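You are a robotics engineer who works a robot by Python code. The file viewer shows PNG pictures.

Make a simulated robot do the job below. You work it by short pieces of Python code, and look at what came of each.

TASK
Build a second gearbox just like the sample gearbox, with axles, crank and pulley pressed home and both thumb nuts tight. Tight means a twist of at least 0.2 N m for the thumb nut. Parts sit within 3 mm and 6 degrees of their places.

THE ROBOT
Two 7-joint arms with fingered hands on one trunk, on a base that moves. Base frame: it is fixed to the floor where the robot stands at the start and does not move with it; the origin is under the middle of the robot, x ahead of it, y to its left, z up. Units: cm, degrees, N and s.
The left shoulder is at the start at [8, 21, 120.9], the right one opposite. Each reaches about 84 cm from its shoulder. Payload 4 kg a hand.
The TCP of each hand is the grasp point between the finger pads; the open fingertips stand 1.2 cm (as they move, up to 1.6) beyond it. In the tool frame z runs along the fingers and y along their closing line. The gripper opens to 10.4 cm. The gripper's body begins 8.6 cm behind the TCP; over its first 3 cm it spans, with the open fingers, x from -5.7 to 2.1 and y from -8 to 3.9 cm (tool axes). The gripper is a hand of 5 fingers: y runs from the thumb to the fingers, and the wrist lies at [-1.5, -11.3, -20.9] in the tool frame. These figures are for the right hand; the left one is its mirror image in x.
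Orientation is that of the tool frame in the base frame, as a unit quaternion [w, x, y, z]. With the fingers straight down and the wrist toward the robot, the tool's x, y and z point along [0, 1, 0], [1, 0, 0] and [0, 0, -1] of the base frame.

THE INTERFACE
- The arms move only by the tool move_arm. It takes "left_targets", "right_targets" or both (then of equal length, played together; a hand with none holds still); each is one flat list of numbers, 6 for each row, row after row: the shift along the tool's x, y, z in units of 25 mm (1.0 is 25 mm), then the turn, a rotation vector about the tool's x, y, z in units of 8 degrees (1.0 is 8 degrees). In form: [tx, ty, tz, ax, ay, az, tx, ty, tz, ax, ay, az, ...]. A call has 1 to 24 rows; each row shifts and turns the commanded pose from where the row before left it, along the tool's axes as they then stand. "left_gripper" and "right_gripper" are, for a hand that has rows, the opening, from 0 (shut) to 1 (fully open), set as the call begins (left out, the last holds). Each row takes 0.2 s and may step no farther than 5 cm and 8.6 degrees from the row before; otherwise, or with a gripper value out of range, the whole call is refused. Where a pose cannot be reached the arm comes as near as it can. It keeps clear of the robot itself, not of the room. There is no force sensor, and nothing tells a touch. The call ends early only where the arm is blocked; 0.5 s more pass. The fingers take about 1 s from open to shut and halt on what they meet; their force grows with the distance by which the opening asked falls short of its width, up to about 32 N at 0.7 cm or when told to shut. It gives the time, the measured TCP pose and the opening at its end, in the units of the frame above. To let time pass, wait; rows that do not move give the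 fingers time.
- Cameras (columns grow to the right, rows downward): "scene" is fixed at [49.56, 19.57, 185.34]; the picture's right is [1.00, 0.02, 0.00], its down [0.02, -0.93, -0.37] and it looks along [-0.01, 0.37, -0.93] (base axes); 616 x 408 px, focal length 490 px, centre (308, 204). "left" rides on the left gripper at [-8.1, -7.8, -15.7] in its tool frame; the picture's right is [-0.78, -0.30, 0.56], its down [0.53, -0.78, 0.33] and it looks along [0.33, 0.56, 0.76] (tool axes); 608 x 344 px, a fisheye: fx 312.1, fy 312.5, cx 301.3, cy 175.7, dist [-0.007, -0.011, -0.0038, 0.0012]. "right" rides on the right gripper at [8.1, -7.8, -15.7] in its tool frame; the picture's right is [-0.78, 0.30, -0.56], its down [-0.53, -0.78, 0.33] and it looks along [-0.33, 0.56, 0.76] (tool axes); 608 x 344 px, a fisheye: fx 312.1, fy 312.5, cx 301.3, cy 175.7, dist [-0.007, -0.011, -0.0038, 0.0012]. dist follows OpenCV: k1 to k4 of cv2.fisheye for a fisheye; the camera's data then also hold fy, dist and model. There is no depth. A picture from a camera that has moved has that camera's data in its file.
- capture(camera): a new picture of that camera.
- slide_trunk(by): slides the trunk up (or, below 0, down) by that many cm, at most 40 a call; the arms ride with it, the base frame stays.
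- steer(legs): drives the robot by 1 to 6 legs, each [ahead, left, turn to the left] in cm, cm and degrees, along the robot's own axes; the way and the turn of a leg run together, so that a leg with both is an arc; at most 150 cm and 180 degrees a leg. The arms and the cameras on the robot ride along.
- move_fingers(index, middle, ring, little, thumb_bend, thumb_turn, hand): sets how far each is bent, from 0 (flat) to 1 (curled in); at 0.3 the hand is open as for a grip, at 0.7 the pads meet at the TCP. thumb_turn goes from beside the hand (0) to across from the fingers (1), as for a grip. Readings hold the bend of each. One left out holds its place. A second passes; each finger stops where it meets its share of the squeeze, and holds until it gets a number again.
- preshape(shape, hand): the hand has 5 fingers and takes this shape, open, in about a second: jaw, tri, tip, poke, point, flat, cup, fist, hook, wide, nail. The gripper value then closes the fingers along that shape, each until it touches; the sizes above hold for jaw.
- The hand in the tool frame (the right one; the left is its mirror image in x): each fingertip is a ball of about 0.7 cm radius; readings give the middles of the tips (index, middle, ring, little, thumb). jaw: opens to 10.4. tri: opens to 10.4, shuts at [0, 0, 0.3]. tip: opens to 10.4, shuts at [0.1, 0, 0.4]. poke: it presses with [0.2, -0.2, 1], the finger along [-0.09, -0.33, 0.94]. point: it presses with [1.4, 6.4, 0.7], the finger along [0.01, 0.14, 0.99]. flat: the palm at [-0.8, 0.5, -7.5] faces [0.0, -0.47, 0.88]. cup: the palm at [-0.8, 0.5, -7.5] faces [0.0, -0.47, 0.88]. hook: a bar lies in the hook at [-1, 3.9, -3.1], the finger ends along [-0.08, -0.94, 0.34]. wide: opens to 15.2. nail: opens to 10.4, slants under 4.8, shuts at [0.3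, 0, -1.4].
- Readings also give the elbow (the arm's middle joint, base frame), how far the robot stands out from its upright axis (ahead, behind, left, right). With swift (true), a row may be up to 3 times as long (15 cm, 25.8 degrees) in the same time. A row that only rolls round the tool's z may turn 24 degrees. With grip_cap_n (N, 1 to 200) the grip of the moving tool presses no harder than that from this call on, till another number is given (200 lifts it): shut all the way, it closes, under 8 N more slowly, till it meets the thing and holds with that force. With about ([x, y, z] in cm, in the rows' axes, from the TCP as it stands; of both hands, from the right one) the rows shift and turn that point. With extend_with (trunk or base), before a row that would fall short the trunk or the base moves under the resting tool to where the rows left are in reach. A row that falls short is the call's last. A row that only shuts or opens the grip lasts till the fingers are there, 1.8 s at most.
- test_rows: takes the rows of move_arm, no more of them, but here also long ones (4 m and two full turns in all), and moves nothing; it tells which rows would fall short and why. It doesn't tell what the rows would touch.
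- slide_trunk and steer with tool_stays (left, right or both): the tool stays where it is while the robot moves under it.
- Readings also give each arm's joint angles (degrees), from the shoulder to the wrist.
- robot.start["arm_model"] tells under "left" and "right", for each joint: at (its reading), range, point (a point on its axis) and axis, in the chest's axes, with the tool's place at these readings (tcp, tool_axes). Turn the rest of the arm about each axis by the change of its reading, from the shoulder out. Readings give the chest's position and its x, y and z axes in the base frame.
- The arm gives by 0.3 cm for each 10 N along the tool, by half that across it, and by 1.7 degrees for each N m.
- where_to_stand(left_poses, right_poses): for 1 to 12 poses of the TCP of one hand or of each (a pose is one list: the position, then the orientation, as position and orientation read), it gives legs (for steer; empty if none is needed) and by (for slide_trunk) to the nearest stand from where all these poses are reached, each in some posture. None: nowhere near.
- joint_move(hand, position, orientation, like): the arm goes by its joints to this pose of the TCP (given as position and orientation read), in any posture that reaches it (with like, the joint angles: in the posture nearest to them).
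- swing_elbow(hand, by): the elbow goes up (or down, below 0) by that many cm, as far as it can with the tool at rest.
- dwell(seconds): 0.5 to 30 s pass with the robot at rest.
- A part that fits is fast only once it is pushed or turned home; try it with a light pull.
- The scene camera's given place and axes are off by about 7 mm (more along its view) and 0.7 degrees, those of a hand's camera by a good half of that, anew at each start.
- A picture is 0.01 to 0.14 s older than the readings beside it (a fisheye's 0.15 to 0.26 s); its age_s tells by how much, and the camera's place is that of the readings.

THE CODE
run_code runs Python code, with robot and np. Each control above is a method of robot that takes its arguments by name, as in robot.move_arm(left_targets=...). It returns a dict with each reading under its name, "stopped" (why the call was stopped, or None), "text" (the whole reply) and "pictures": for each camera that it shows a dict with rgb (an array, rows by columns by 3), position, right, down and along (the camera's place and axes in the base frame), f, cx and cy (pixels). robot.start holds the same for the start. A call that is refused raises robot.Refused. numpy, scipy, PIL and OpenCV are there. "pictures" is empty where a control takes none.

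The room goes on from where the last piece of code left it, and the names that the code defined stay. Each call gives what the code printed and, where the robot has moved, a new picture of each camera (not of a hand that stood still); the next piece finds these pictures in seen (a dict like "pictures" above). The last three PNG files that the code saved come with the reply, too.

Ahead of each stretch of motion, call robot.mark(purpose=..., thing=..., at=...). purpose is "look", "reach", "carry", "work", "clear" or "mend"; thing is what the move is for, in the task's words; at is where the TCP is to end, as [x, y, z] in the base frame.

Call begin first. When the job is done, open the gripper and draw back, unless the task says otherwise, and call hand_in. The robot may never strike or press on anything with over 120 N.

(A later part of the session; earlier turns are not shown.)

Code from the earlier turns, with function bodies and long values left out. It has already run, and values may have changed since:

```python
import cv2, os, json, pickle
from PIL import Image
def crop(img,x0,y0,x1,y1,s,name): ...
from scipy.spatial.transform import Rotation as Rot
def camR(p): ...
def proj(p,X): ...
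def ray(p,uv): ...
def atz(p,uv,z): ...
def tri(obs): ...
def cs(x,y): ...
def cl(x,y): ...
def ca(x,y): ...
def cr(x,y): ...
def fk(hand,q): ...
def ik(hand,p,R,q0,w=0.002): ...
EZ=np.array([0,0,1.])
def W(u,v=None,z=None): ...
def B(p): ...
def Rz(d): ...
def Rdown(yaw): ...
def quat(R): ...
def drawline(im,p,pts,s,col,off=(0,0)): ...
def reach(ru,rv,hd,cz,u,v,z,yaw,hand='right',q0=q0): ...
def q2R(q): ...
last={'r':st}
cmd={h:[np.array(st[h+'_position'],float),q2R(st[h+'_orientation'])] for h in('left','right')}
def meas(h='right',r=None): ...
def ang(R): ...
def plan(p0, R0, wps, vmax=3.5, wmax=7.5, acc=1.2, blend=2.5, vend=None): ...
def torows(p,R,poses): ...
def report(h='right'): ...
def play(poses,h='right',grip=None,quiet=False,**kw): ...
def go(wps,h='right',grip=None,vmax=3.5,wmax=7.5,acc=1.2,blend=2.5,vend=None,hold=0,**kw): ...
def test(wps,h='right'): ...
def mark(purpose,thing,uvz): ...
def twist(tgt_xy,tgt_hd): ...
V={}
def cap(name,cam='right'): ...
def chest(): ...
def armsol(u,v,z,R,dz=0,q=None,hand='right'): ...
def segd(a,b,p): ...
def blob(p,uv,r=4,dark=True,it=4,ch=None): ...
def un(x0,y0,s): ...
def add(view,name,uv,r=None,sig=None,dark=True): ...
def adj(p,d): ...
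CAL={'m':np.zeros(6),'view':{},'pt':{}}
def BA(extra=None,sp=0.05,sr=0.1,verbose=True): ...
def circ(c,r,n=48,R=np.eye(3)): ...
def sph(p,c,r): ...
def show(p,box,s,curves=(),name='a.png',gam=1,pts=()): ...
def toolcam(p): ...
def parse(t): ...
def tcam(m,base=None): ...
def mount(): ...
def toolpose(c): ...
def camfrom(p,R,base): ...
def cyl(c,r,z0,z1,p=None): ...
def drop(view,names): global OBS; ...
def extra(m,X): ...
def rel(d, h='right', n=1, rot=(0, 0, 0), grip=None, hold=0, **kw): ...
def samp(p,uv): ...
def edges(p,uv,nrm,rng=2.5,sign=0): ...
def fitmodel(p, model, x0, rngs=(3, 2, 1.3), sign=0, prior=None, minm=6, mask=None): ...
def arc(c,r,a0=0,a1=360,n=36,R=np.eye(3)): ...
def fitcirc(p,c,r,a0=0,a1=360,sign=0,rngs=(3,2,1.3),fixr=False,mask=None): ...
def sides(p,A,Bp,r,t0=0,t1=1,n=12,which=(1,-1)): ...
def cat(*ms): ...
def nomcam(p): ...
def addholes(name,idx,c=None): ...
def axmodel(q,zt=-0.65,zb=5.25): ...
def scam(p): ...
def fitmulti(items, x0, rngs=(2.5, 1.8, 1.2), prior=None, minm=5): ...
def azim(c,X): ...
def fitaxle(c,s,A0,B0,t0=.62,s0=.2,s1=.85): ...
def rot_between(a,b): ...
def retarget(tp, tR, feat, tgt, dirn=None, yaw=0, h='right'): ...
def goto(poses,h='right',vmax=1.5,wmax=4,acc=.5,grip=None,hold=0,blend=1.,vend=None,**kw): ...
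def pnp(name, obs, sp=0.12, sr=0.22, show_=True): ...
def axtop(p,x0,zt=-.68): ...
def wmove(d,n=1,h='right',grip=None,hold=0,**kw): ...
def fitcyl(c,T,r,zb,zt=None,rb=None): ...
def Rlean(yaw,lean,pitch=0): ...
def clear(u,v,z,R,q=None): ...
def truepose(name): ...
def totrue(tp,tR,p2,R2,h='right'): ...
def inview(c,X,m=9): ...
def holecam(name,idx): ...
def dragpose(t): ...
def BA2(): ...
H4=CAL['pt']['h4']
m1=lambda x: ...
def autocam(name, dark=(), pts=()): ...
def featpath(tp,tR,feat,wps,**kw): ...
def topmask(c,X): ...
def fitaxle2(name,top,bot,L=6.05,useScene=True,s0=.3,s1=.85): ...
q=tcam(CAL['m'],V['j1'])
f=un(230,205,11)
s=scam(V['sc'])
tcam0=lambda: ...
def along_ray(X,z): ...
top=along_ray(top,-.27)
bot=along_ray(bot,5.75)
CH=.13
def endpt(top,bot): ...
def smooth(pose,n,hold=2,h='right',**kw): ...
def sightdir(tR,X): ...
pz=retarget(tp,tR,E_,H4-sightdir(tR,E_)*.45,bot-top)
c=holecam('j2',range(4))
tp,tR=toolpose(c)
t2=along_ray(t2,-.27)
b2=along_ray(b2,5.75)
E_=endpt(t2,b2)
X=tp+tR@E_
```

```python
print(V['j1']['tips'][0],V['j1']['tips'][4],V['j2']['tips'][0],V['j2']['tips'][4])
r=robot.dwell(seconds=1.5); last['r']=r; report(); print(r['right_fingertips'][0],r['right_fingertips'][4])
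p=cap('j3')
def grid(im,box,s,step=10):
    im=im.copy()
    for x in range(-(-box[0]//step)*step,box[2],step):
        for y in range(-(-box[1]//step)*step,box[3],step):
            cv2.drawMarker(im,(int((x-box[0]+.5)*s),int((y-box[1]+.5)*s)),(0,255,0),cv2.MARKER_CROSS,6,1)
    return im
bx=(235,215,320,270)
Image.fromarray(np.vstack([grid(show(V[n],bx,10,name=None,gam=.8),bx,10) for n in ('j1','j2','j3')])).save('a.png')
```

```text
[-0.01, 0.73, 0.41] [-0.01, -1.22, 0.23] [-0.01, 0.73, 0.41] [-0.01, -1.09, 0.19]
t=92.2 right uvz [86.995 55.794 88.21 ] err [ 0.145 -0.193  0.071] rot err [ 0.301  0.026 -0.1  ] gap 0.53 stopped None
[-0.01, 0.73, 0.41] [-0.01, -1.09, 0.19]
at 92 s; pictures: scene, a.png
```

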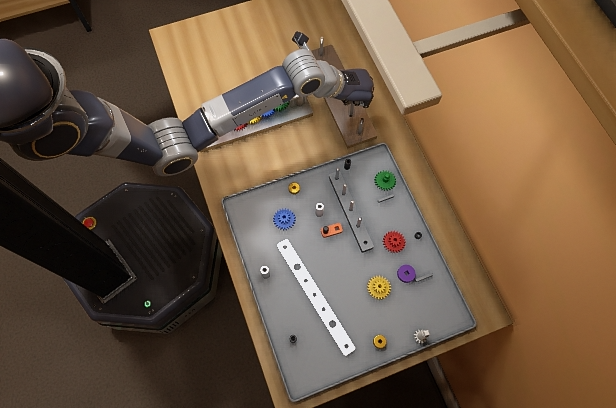

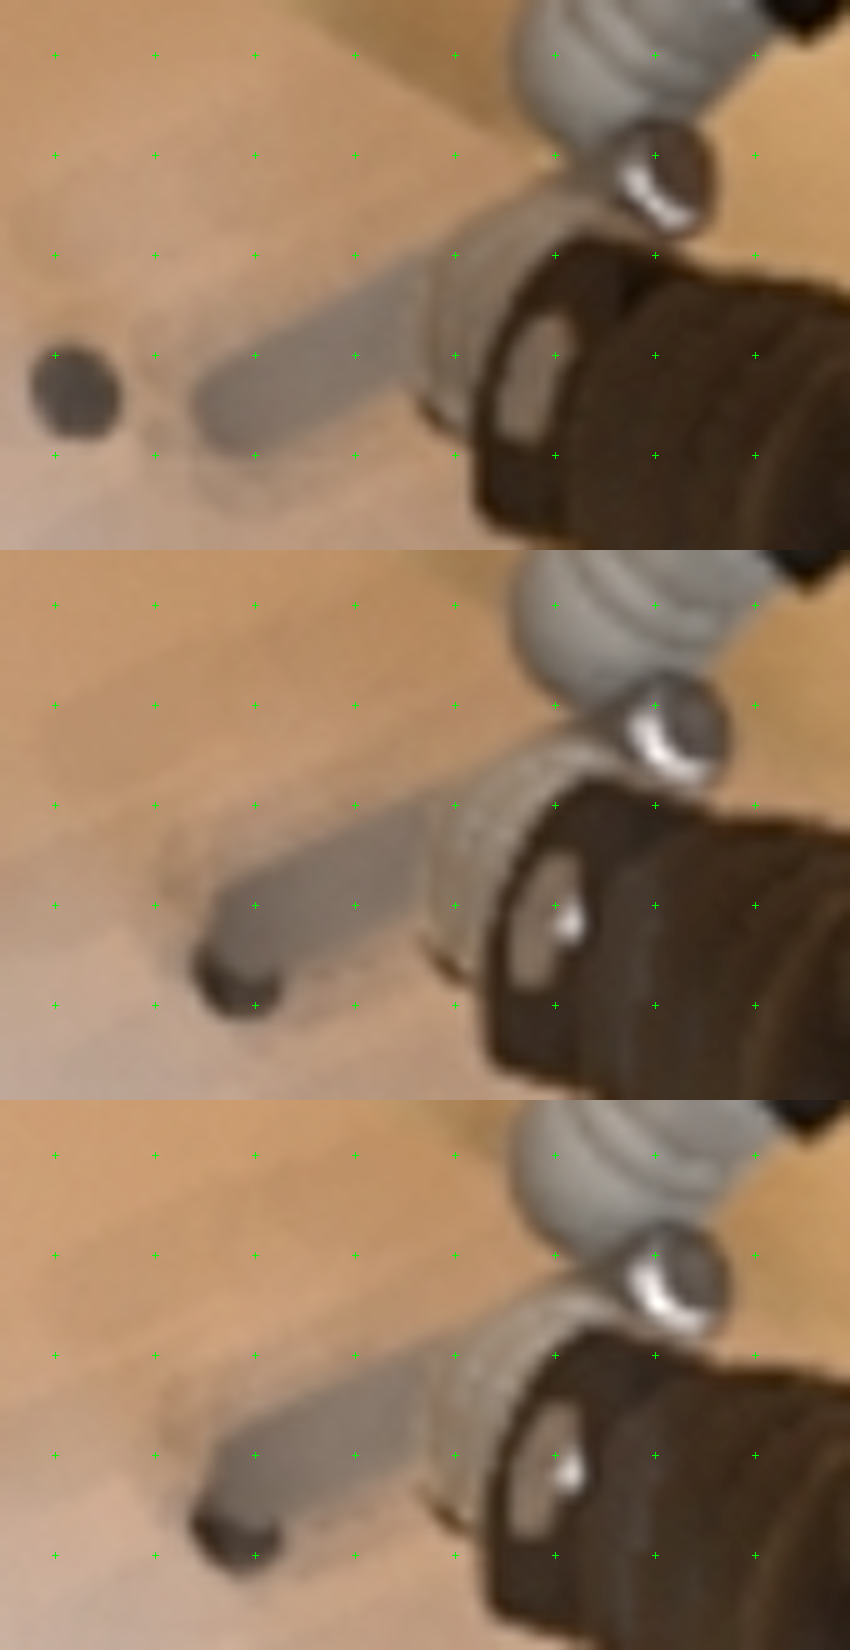

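```python
q=tcam(CAL['m'],V['j3']); c=holecam('j3',range(4)); tp,tR=toolpose(c)
f=un(235,215,10)
top=atz(q,f(678,1280-1100),-.35); bot=atz(q,f(252,1472-1100),5.7); print(top,bot)
E_=endpt(top,bot); X=tp+tR@E_; off=B(X+sightdir(tR,E_)*(X[2]-H4[2])-H4); print('end-hole',B(X-H4),'along sight',off)
mark('mend','axle',B(cmd['right'][0])-off)
r=smooth((cmd['right'][0]-W(*off),cmd['right'][1]),4); print(r['right_fingertips'][0],r['right_fingertips'][4])
p=cap('j4'); c=holecam('j4',range(4)); tp,tR=toolpose(c)
X=tp+tR@E_; print('end-hole',B(X-H4),'along sight',B(X+sightdir(tR,E_)*(X[2]-H4[2])-H4))
Image.fromarray(np.vstack([show(tcam(CAL['m'],V['j3']),bx,12,[circ(top,.39),circ(bot,.39)],name=None,gam=.8),show(c,bx,12,[circ(tp+tR@top,.39),circ(tp+tR@bot,.39),circ(H4,.4)],name=None,gam=.8)])).save('a.png')
```

```text
pnp j3 [ 0.03  -0.011  0.064 -0.004  0.087  0.05 ] rms 0.03
[-0.163 -0.153 -0.35 ] [-0.465 -0.423  5.7  ]
end-hole [0.185 0.251 0.509] along sight [0.411 0.078 0.   ]
t=93.6 right uvz [86.535 55.775 88.26 ] err [ 0.095 -0.134  0.121] rot err [ 0.301  0.026 -0.1  ] gap 0.53 stopped None
[-0.01, 0.73, 0.41] [-0.01, -1.09, 0.19]
pnp j4 [ 0.03  -0.019  0.124  0.04   0.121 -0.029] rms 0.04
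end-hole [-0.09   0.185  0.543] along sight [ 0.152 -0.     0.   ]
at 94 s; pictures: scene, a.png
```

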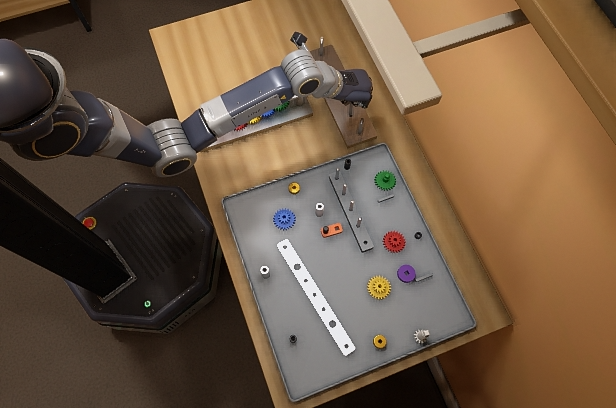

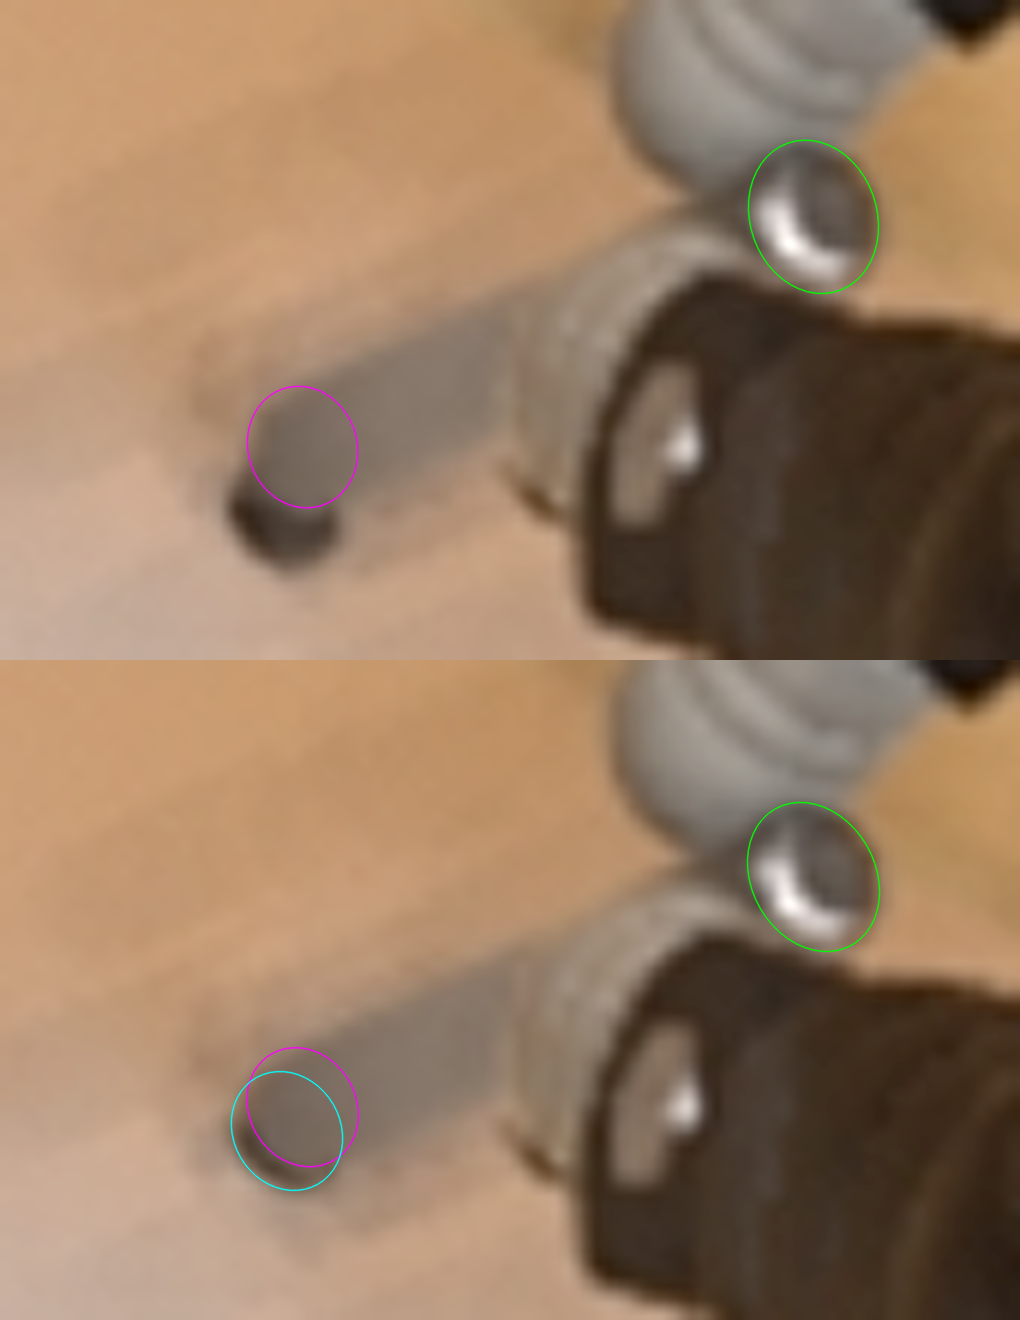

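```python
pz=retarget(tp,tR,E_,H4-sightdir(tR,E_)*.22,bot-top)
mark('mend','axle',B(pz[0])); r=smooth(pz,6); print(r['right_fingertips'][0],r['right_fingertips'][4])
def axlook(name,H,idx,top,bot):
    p=cap(name); c=holecam(name,idx); tp,tR=toolpose(c); E_=endpt(top,bot); X=tp+tR@E_; d=B(tR@(bot-top))
    print('end-hole',B(X-H),'along sight',B(X+sightdir(tR,E_)*(X[2]-H[2])-H)[:2],'tilt',np.degrees(d[:2]/-d[2]))
    im=show(c,bx,12,[circ(tp+tR@top,.39),circ(tp+tR@bot,.39),circ(H,.4)],name=None,gam=.8)
    Image.fromarray(np.vstack([im,show(c,bx,12,[],name=None,gam=.8)])).save('a.png')
    return c,tp,tR
c,tp,tR=axlook('j5',H4,range(4),top,bot)
```

```text
t=95.6 right uvz [86.833 55.687 87.97 ] err [ 0.09  -0.159  0.156] rot err [0.201 0.053 0.025] gap 0.53 stopped None
[-0.01, 0.73, 0.41] [-0.01, -1.09, 0.19]
pnp j5 [ 0.003  0.003 -0.142 -0.064 -0.056  0.114] rms 0.02
end-hole [-0.32   0.092  0.309] along sight [-0.203 -0.013] tilt [-0.129  0.134]
at 96 s; pictures: scene, right, a.png
```

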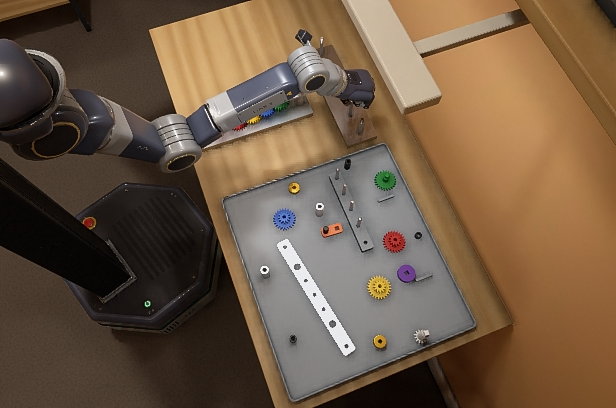

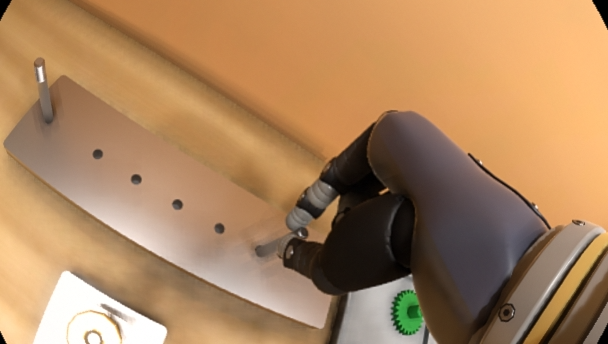

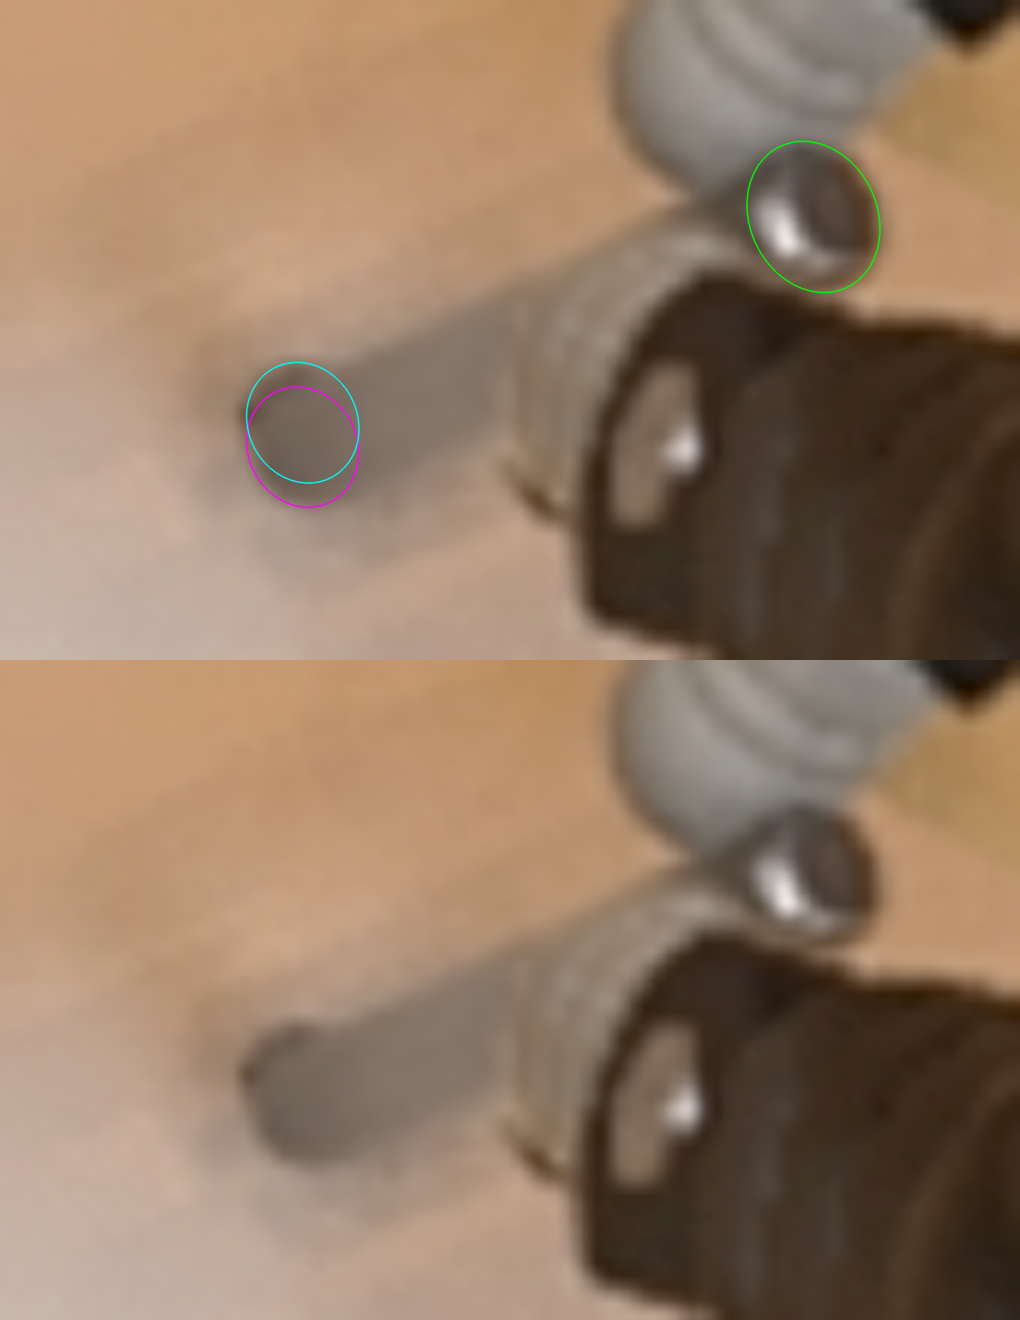

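```python
pz=retarget(tp,tR,E_,H4-sightdir(tR,E_)*.08)
mark('mend','axle',B(pz[0])); r=smooth(pz,4)
c,tp,tR=axlook('j6',H4,range(4),top,bot)
```

```text
t=96.9 right uvz [87.034 55.703 87.78 ] err [-0.    -0.078  0.194] rot err [0.201 0.053 0.025] gap 0.53 stopped None
pnp j6 [-0.05   0.109  0.122 -0.16   0.037  0.001] rms 0.03
end-hole [0.009 0.072 0.003] along sight [0.011 0.071] tilt [-0.185  0.044]
at 97 s; pictures: scene, a.png
```

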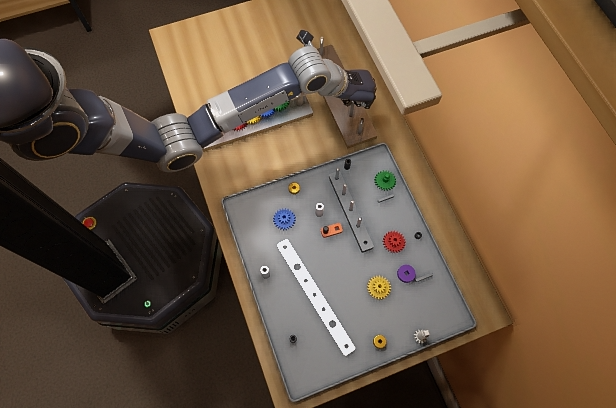

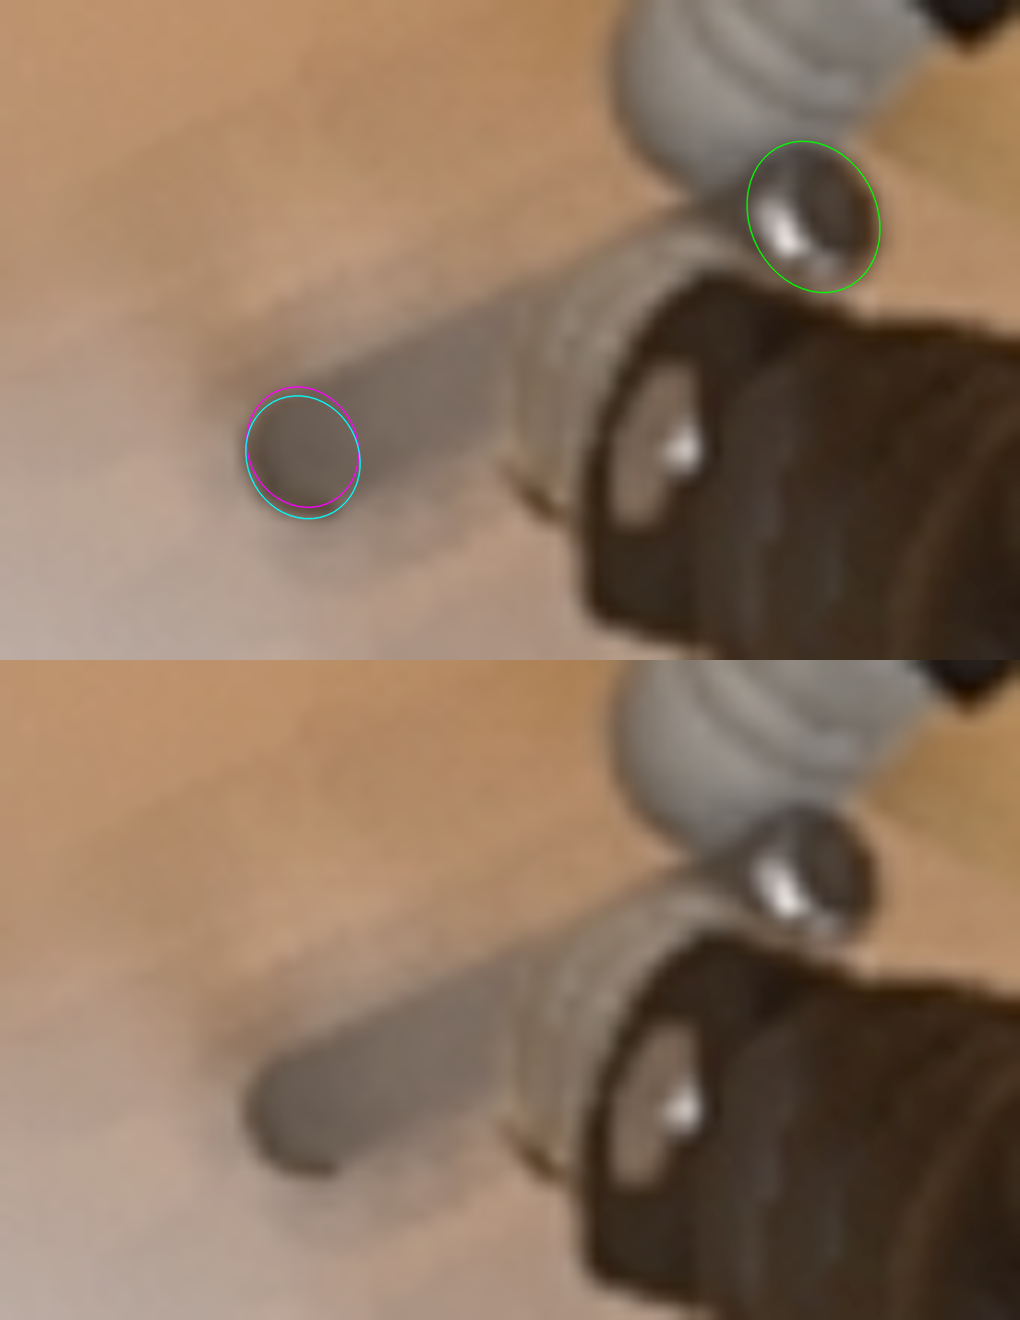

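```python
mark('work','axle',B(cmd['right'][0])+[0,-.05,-.5])
r=smooth((cmd['right'][0]+W(0,-.05,-.5),cmd['right'][1]),4); print(r['right_fingertips'][0],r['right_fingertips'][4])
c,tp,tR=axlook('j7',H4,range(4),top,bot)
def topheight(c,uv,H):
    # height over H at which the sight line passes the hole's axis, and the miss
    d=ray(c,uv); o=c['position']; t=((H-o)[:2]@d[:2])/(d[:2]@d[:2]); X=o+t*d; return X[2]-H[2],B(X-H)[:2]
t2,uv=axtop(V['j7'],top,-.35); print(t2,uv,topheight(c,uv,H4))
```

```text
t=98.2 right uvz [87.135 55.5   87.09 ] err [ 0.101 -0.231  0.004] rot err [0.201 0.053 0.025] gap 0.53 stopped None
[-0.01, 0.73, 0.41] [0.12, -1.11, 0.22]
pnp j7 [-0.055  0.005 -0.01  -0.041 -0.023  0.016] rms 0.03
end-hole [-0.042 -0.011 -0.549] along sight [-0.25   0.176] tilt [-0.193  0.033]
[-0.167 -0.176 -0.35 ] [302.299 232.919] (np.float64(5.615894673222911), array([-0.029, -0.033]))
at 98 s; pictures: scene, right, a.png
```

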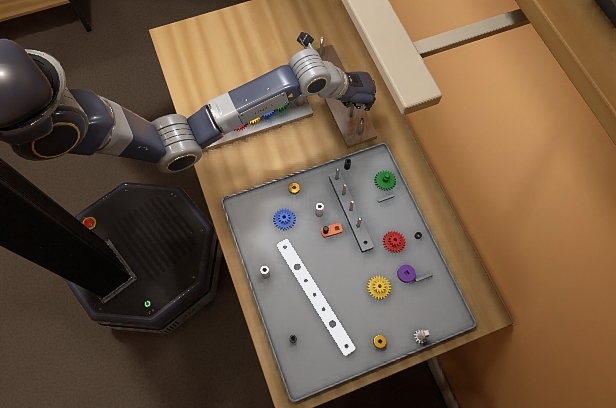

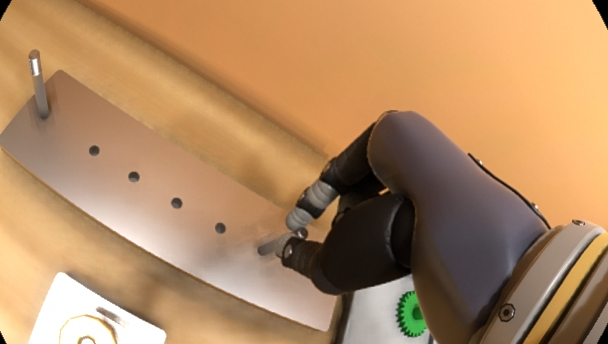

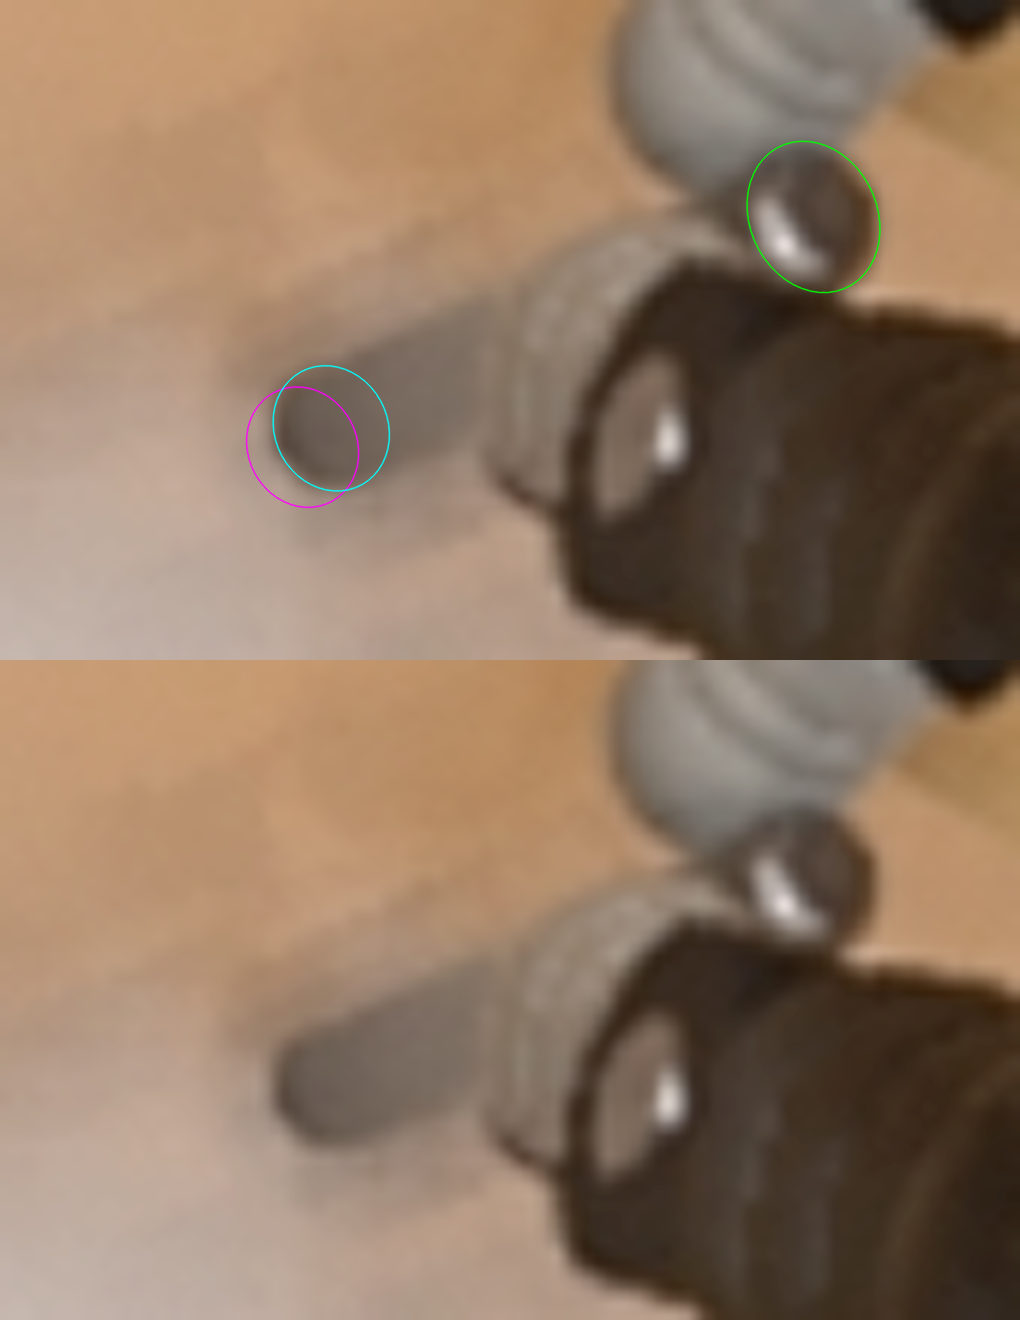

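```python
mark('work','axle',B(cmd['right'][0])+[0,0,-.5])
r=smooth((cmd['right'][0]+W(0,0,-.5),cmd['right'][1]),3); print(r['right_fingertips'][0],r['right_fingertips'][4])
c,tp,tR=axlook('j8',H4,range(4),top,bot)
t2,uv=axtop(V['j8'],top,-.35); print(t2,uv,topheight(c,uv,H4))
```

```text
t=99.3 right uvz [87.037 55.604 86.67 ] err [ 0.003 -0.126  0.084] rot err [ 0.202  0.057 -0.07 ] gap 0.52 stopped None
[-0.01, 0.73, 0.41] [0.12, -1.11, 0.22]
pnp j8 [-0.062 -0.053  0.107  0.039  0.016  0.051] rms 0.02
end-hole [-0.002 -0.064 -1.019] along sight [-0.392  0.282] tilt [-0.031  0.065]
[-0.171 -0.175 -0.35 ] [302.355 232.936] (np.float64(5.225281443718615), array([-0.049, -0.055]))
at 99 s; pictures: scene, right, a.png
```

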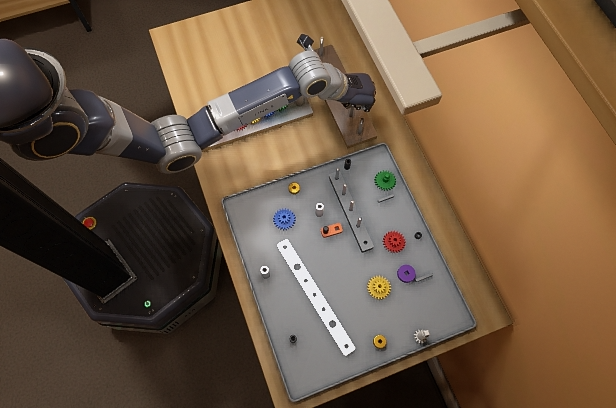

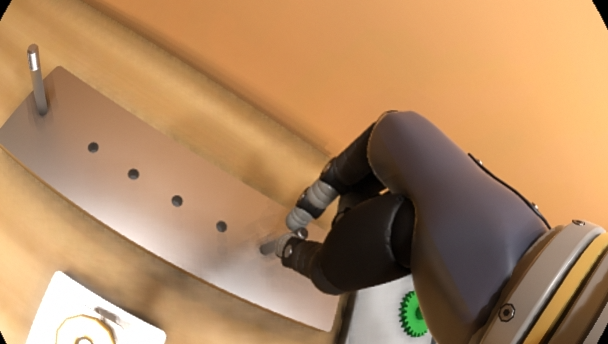

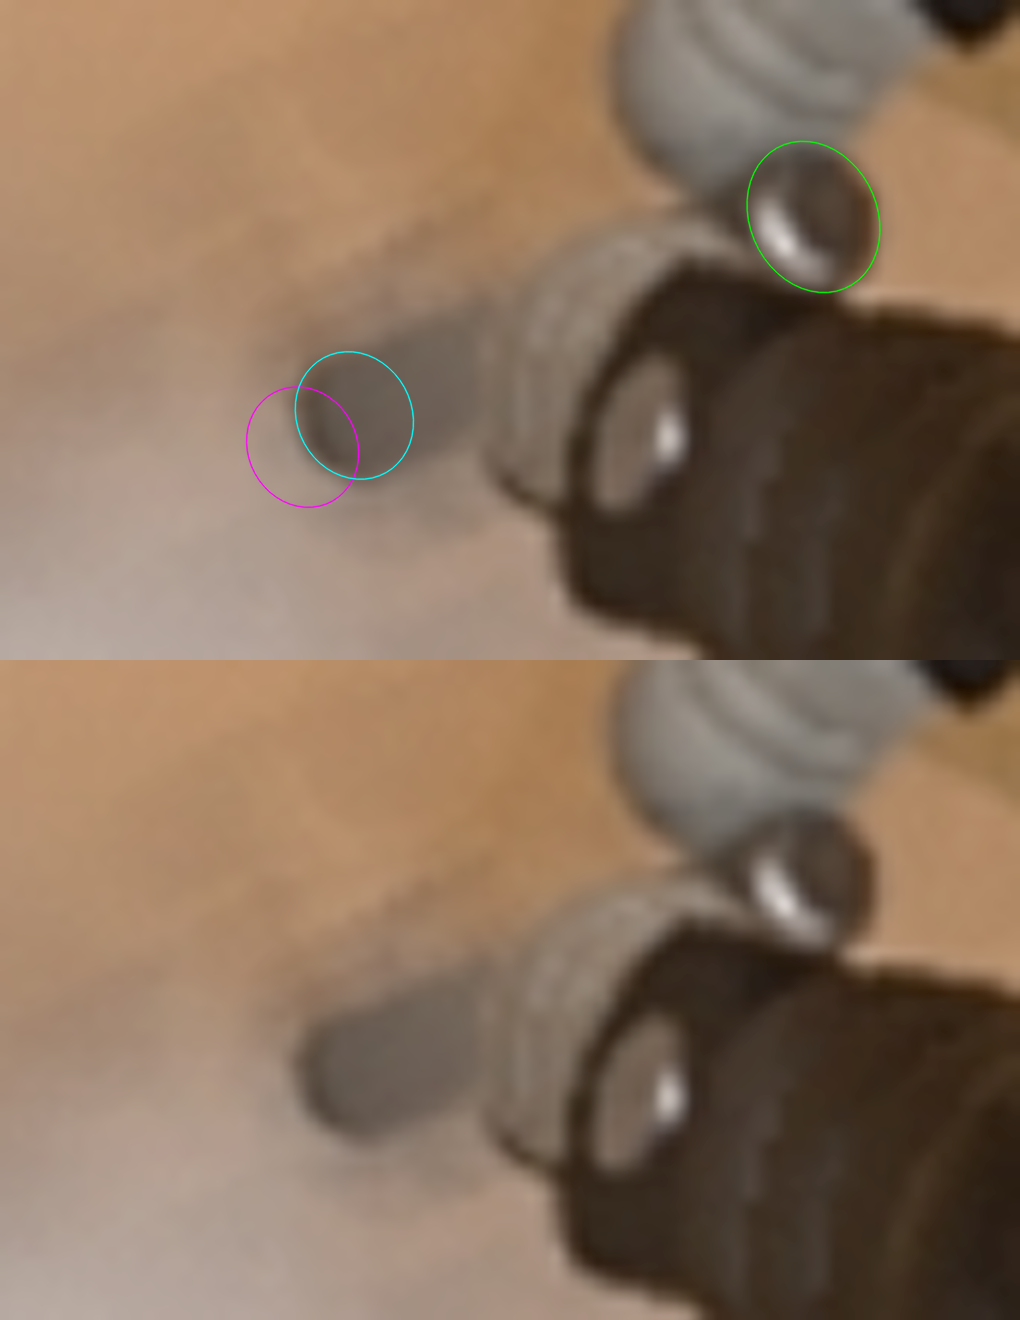

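```python
mark('work','axle',B(cmd['right'][0])+[0,0,-.7])
r=smooth((cmd['right'][0]+W(0.02,0.03,-.7),cmd['right'][1]),4); print(r['right_fingertips'][0],r['right_fingertips'][4])
c,tp,tR=axlook('j9',H4,range(4),top,bot)
t2,uv=axtop(V['j9'],top,-.35); print(t2,uv,topheight(c,uv,H4))
```

```text
t=100.6 right uvz [87.062 55.637 86.01 ] err [ 0.008 -0.123  0.124] rot err [ 0.202  0.057 -0.07 ] gap 0.54 stopped None
[0.13, 0.26, 0.43] [0.08, -0.87, 0.26]
pnp j9 [ 0.04   0.006  0.033  0.041  0.029 -0.073] rms 0.03
end-hole [ 0.026  0.055 -1.725] along sight [-0.635  0.642] tilt [-0.005  0.039]
[-0.316 -0.067 -0.35 ] [304.753 232.495] (np.float64(4.672486231725088), array([-0.001, -0.001]))
at 101 s; pictures: scene, right, a.png
```

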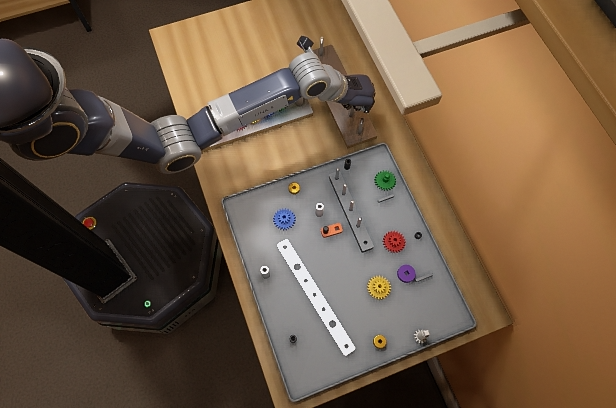

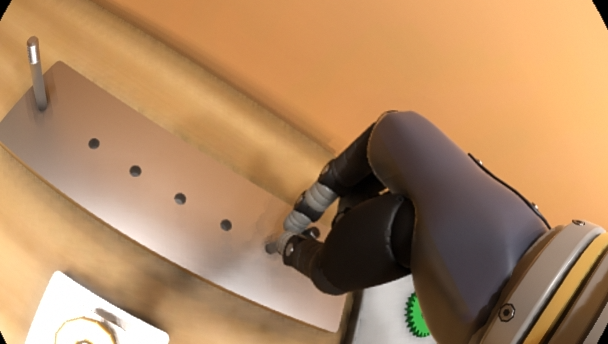

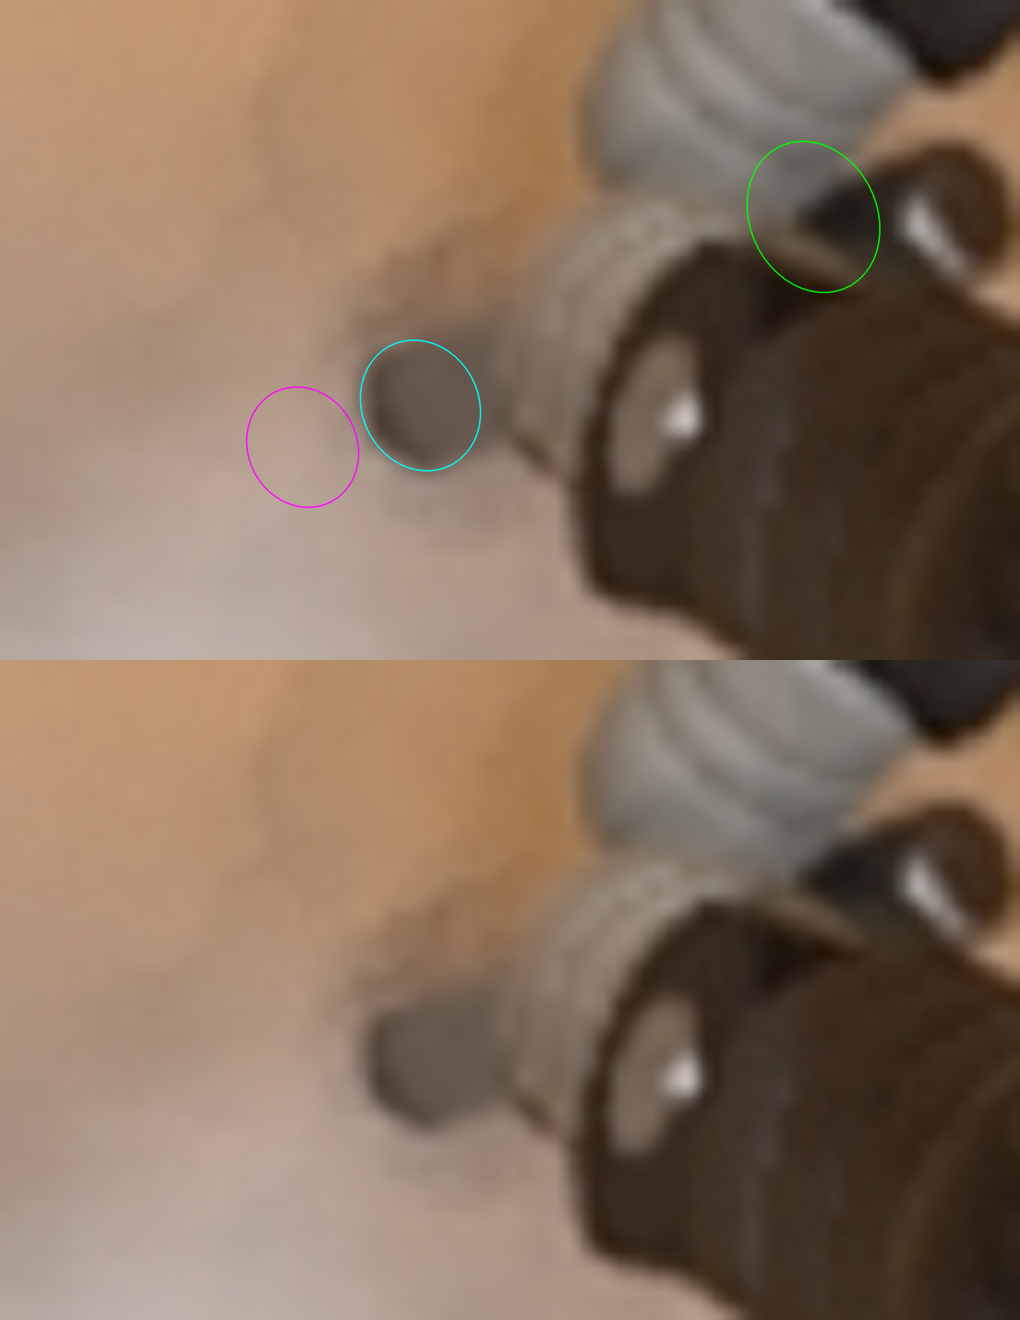

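```python
mark('clear','axle',B(cmd['right'][0]))
r=wmove((0,0,0),1,grip=0.2,hold=1)
p=cap('j10'); c=holecam('j10',range(4))
def standing(c,H,h0=5.1,name='a.png',box=None):
    az=azim(c,H)
    m=lambda x: arc([H[0]+x[1]*np.sin(np.radians(az)),H[1]-x[1]*np.cos(np.radians(az)),H[2]+x[0]],.39,az+180-80,az+180+80,16)
    best=None
    for h in np.arange(h0-.5,h0+.6,.15):
        try: x,e,res=fitmodel(c,m,[h,0],rngs=(1.5,1.2),sign=1,minm=15)
        except Exception: continue
        if len(e)>=10 and (best is None or res-len(e)*.01<best[2]-len(best[1])*.01): best=(x,e,res)
    x,e,res=best; u,v=proj(c,H+[0,0,3])[0]
    if name: show(c,box or (u-45,v-35,u+45,v+35),11,[circ(H,.4),m(x)[0]],name,pts=e,gam=.8)
    return x,res
print(standing(c,H4))
```

```text
t=101.8 right uvz [87.074 55.428 85.92 ] err [ 0.02  -0.333  0.034] rot err [ 0.266 -0.038 -0.071] gap 2.01 stopped None
pnp j10 [ 0.063  0.057 -0.048 -0.075  0.024  0.024] rms 0.03
numpy/_core/fromnumeric.py:3860: RuntimeWarning: Mean of empty slice.
  return _methods._mean(a, axis=axis, dtype=dtype,
numpy/_core/_methods.py:144: RuntimeWarning: invalid value encountered in scalar divide
  ret = ret.dtype.type(ret / rcount)
(array([ 5.069, -0.155]), np.float64(0.08325459070366248))
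at 102 s; pictures: scene, right, a.png
```

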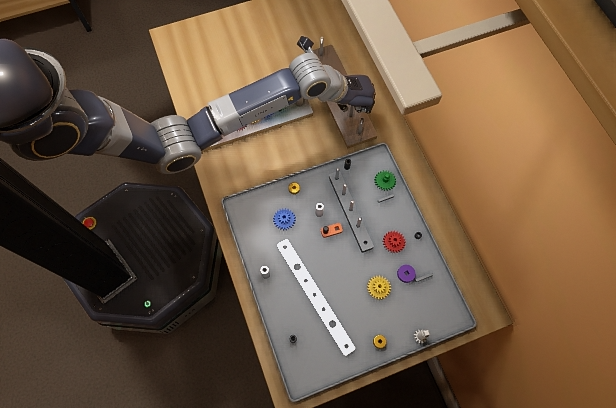

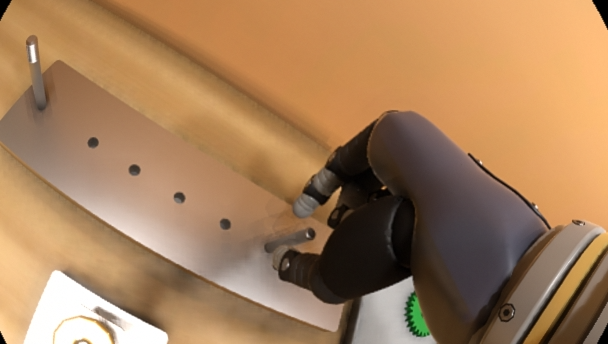

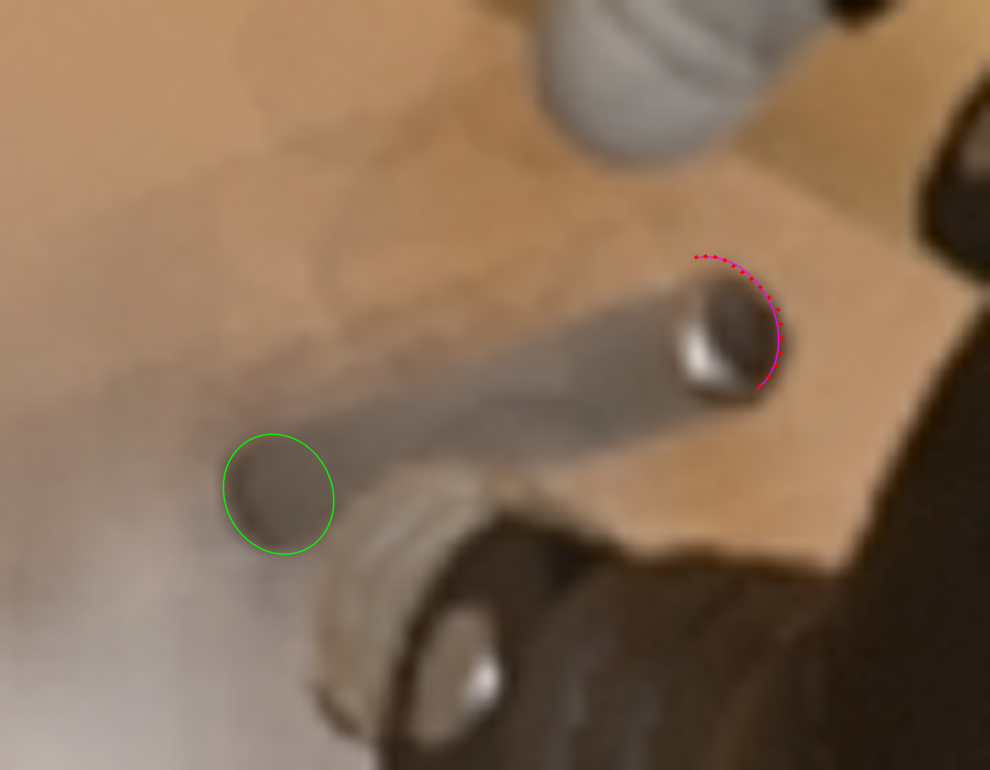

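```python
import warnings; warnings.filterwarnings('ignore')
def avgcam(name):
    # camera from the mean of the TCP reading and the picture's own pose
    p=V[name]; c=nomcam(p); t1,R1=toolpose(c); t2,R2=p['tcp']
    R=R1@Rot.from_rotvec(Rot.from_matrix(R1.T@R2).as_rotvec()/2).as_matrix()
    c=camfrom((t1+t2)/2,R,p); CAL['C'][name]=c; return c
def rackfit(name,i):
    c=avgcam(name); tp,tR=toolpose(c); Rh=CAL['pt']['r%d'%i]; az=azim(c,Rh); T=CAL['pt']['a%d'%i]
    best=None
    for dx in (-.15,0,.15):
      for dy in (-.15,0,.15):
        m=lambda x: cat(arc([x[0],x[1],Rh[2]],.47,az-80,az+80,16),sides(c,np.r_[x[:2],Rh[2]],np.r_[x[2:4],T[2]-.13],.39,.2,.7,8),arc([x[2],x[3],T[2]-.13],.39,az+100,az+260,12))
        x0=np.r_[Rh[:2]+[dx,dy],T[:2]+[dx,dy]]
        try: x,e,res=fitmodel(c,m,x0,rngs=(2,1.3),sign=1,minm=8,prior=lambda x:((x[2:]-x[:2])-(T-Rh)[:2])/.1)
        except Exception: continue
        sc_=len(e)-40*res
        if best is None or sc_>best[0]: best=(sc_,x,e,res)
    _,x,e,res=best; Hh=np.r_[x[:2],Rh[2]]; print('rack hole off map',B(Hh-Rh)[:2],'top',B(np.r_[x[2:],0]-np.r_[T[:2],0])[:2],'res %.2f n %d'%(res,len(e)))
    show(c,(225,195,325,275),10,[circ(Hh,.47),circ(np.r_[x[2:],T[2]-.13],.39)],pts=e,gam=.8)
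    return Hh,tp,tR
GP=np.array([-.03,-.17,.33]); ZG=86.85-1.1
def torack(i,via):
    t=B(CAL['pt']['r%d'%i])+[0.17,0,0]
    mark('reach','axle',(t[0],t[1],88.3))
    go(via+[(t[0],t[1],91.5,0),(t[0],t[1],88.3,0)],grip=0.19,blend=2.5,vend=.3)
t=B(cmd['right'][0]); torack(3,[(t[0],t[1],91,0),(82,48,92.5,0)])
cap('k1'); Hh,tp,tR=rackfit('k1',3)
```

```text
t=104.9 right uvz [77.449 28.082 88.34 ] err [ 0.119 -0.128  0.04 ] rot err [ 0.254  0.033 -0.079] gap 1.99 stopped None
rack hole off map [0.017 0.166] top [-0.075  0.011] res 0.08 n 28
at 105 s; pictures: scene, right, a.png
```

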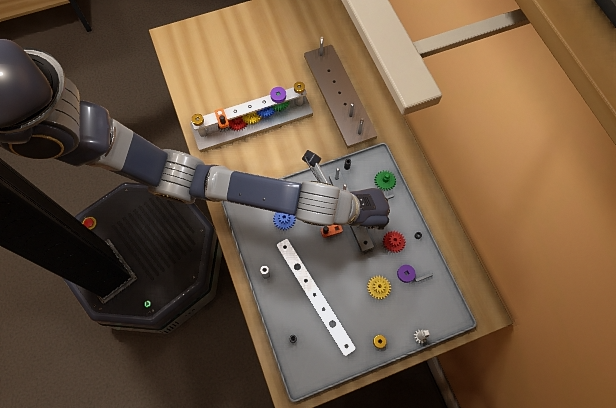

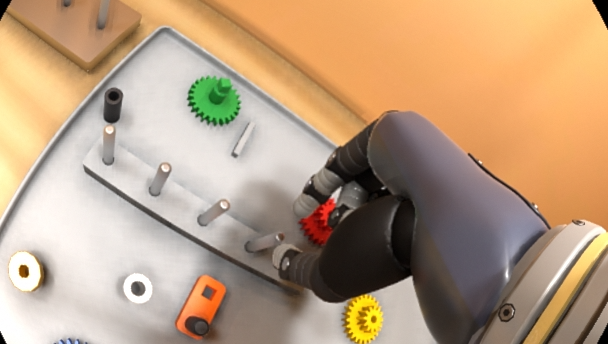

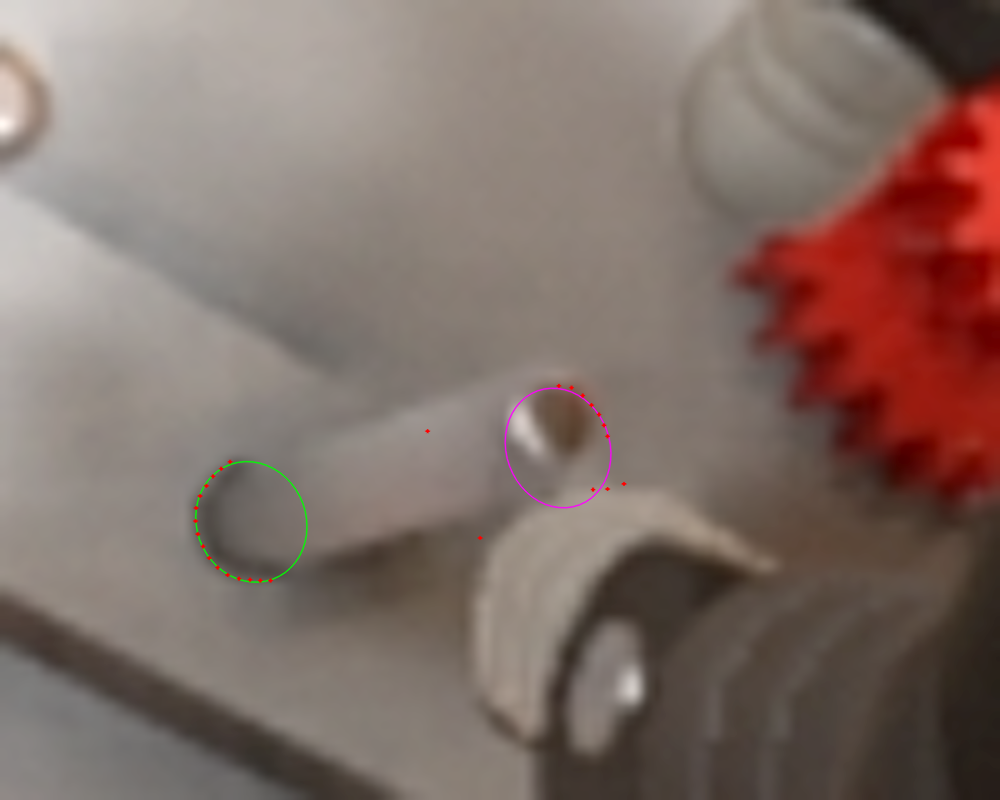

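```python
def grabaxle(name,Hh,tp,tR):
    pz=retarget(tp,tR,GP,np.r_[Hh[:2],ZG]); mark('reach','axle',B(pz[0]))
    smooth(pz,5,hold=1,quiet=True)
    r=wmove((0,0,0),1,grip=0,grip_cap_n=8,hold=1); print(r['right_fingertips'][0],r['right_fingertips'][4])
    p=cap(name); q=tcam(CAL['m'],p)
    show(q,(235,200,325,275),10,[circ([GP[0],GP[1],-.64],.39),circ([GP[0],GP[1],4.02],.47)],gam=.8)
    return r
r=grabaxle('k2',Hh,tp,tR)
```

```text
t=108.2 right uvz [77.304 28.097 86.07 ] err [ 0.081 -0.403 -0.003] rot err [ 0.095  0.064 -0.079] gap 0.04 stopped None
[0.1, 0.66, 0.49] [-0.03, -1.01, 0.26]
at 108 s; pictures: scene, right, a.png
```

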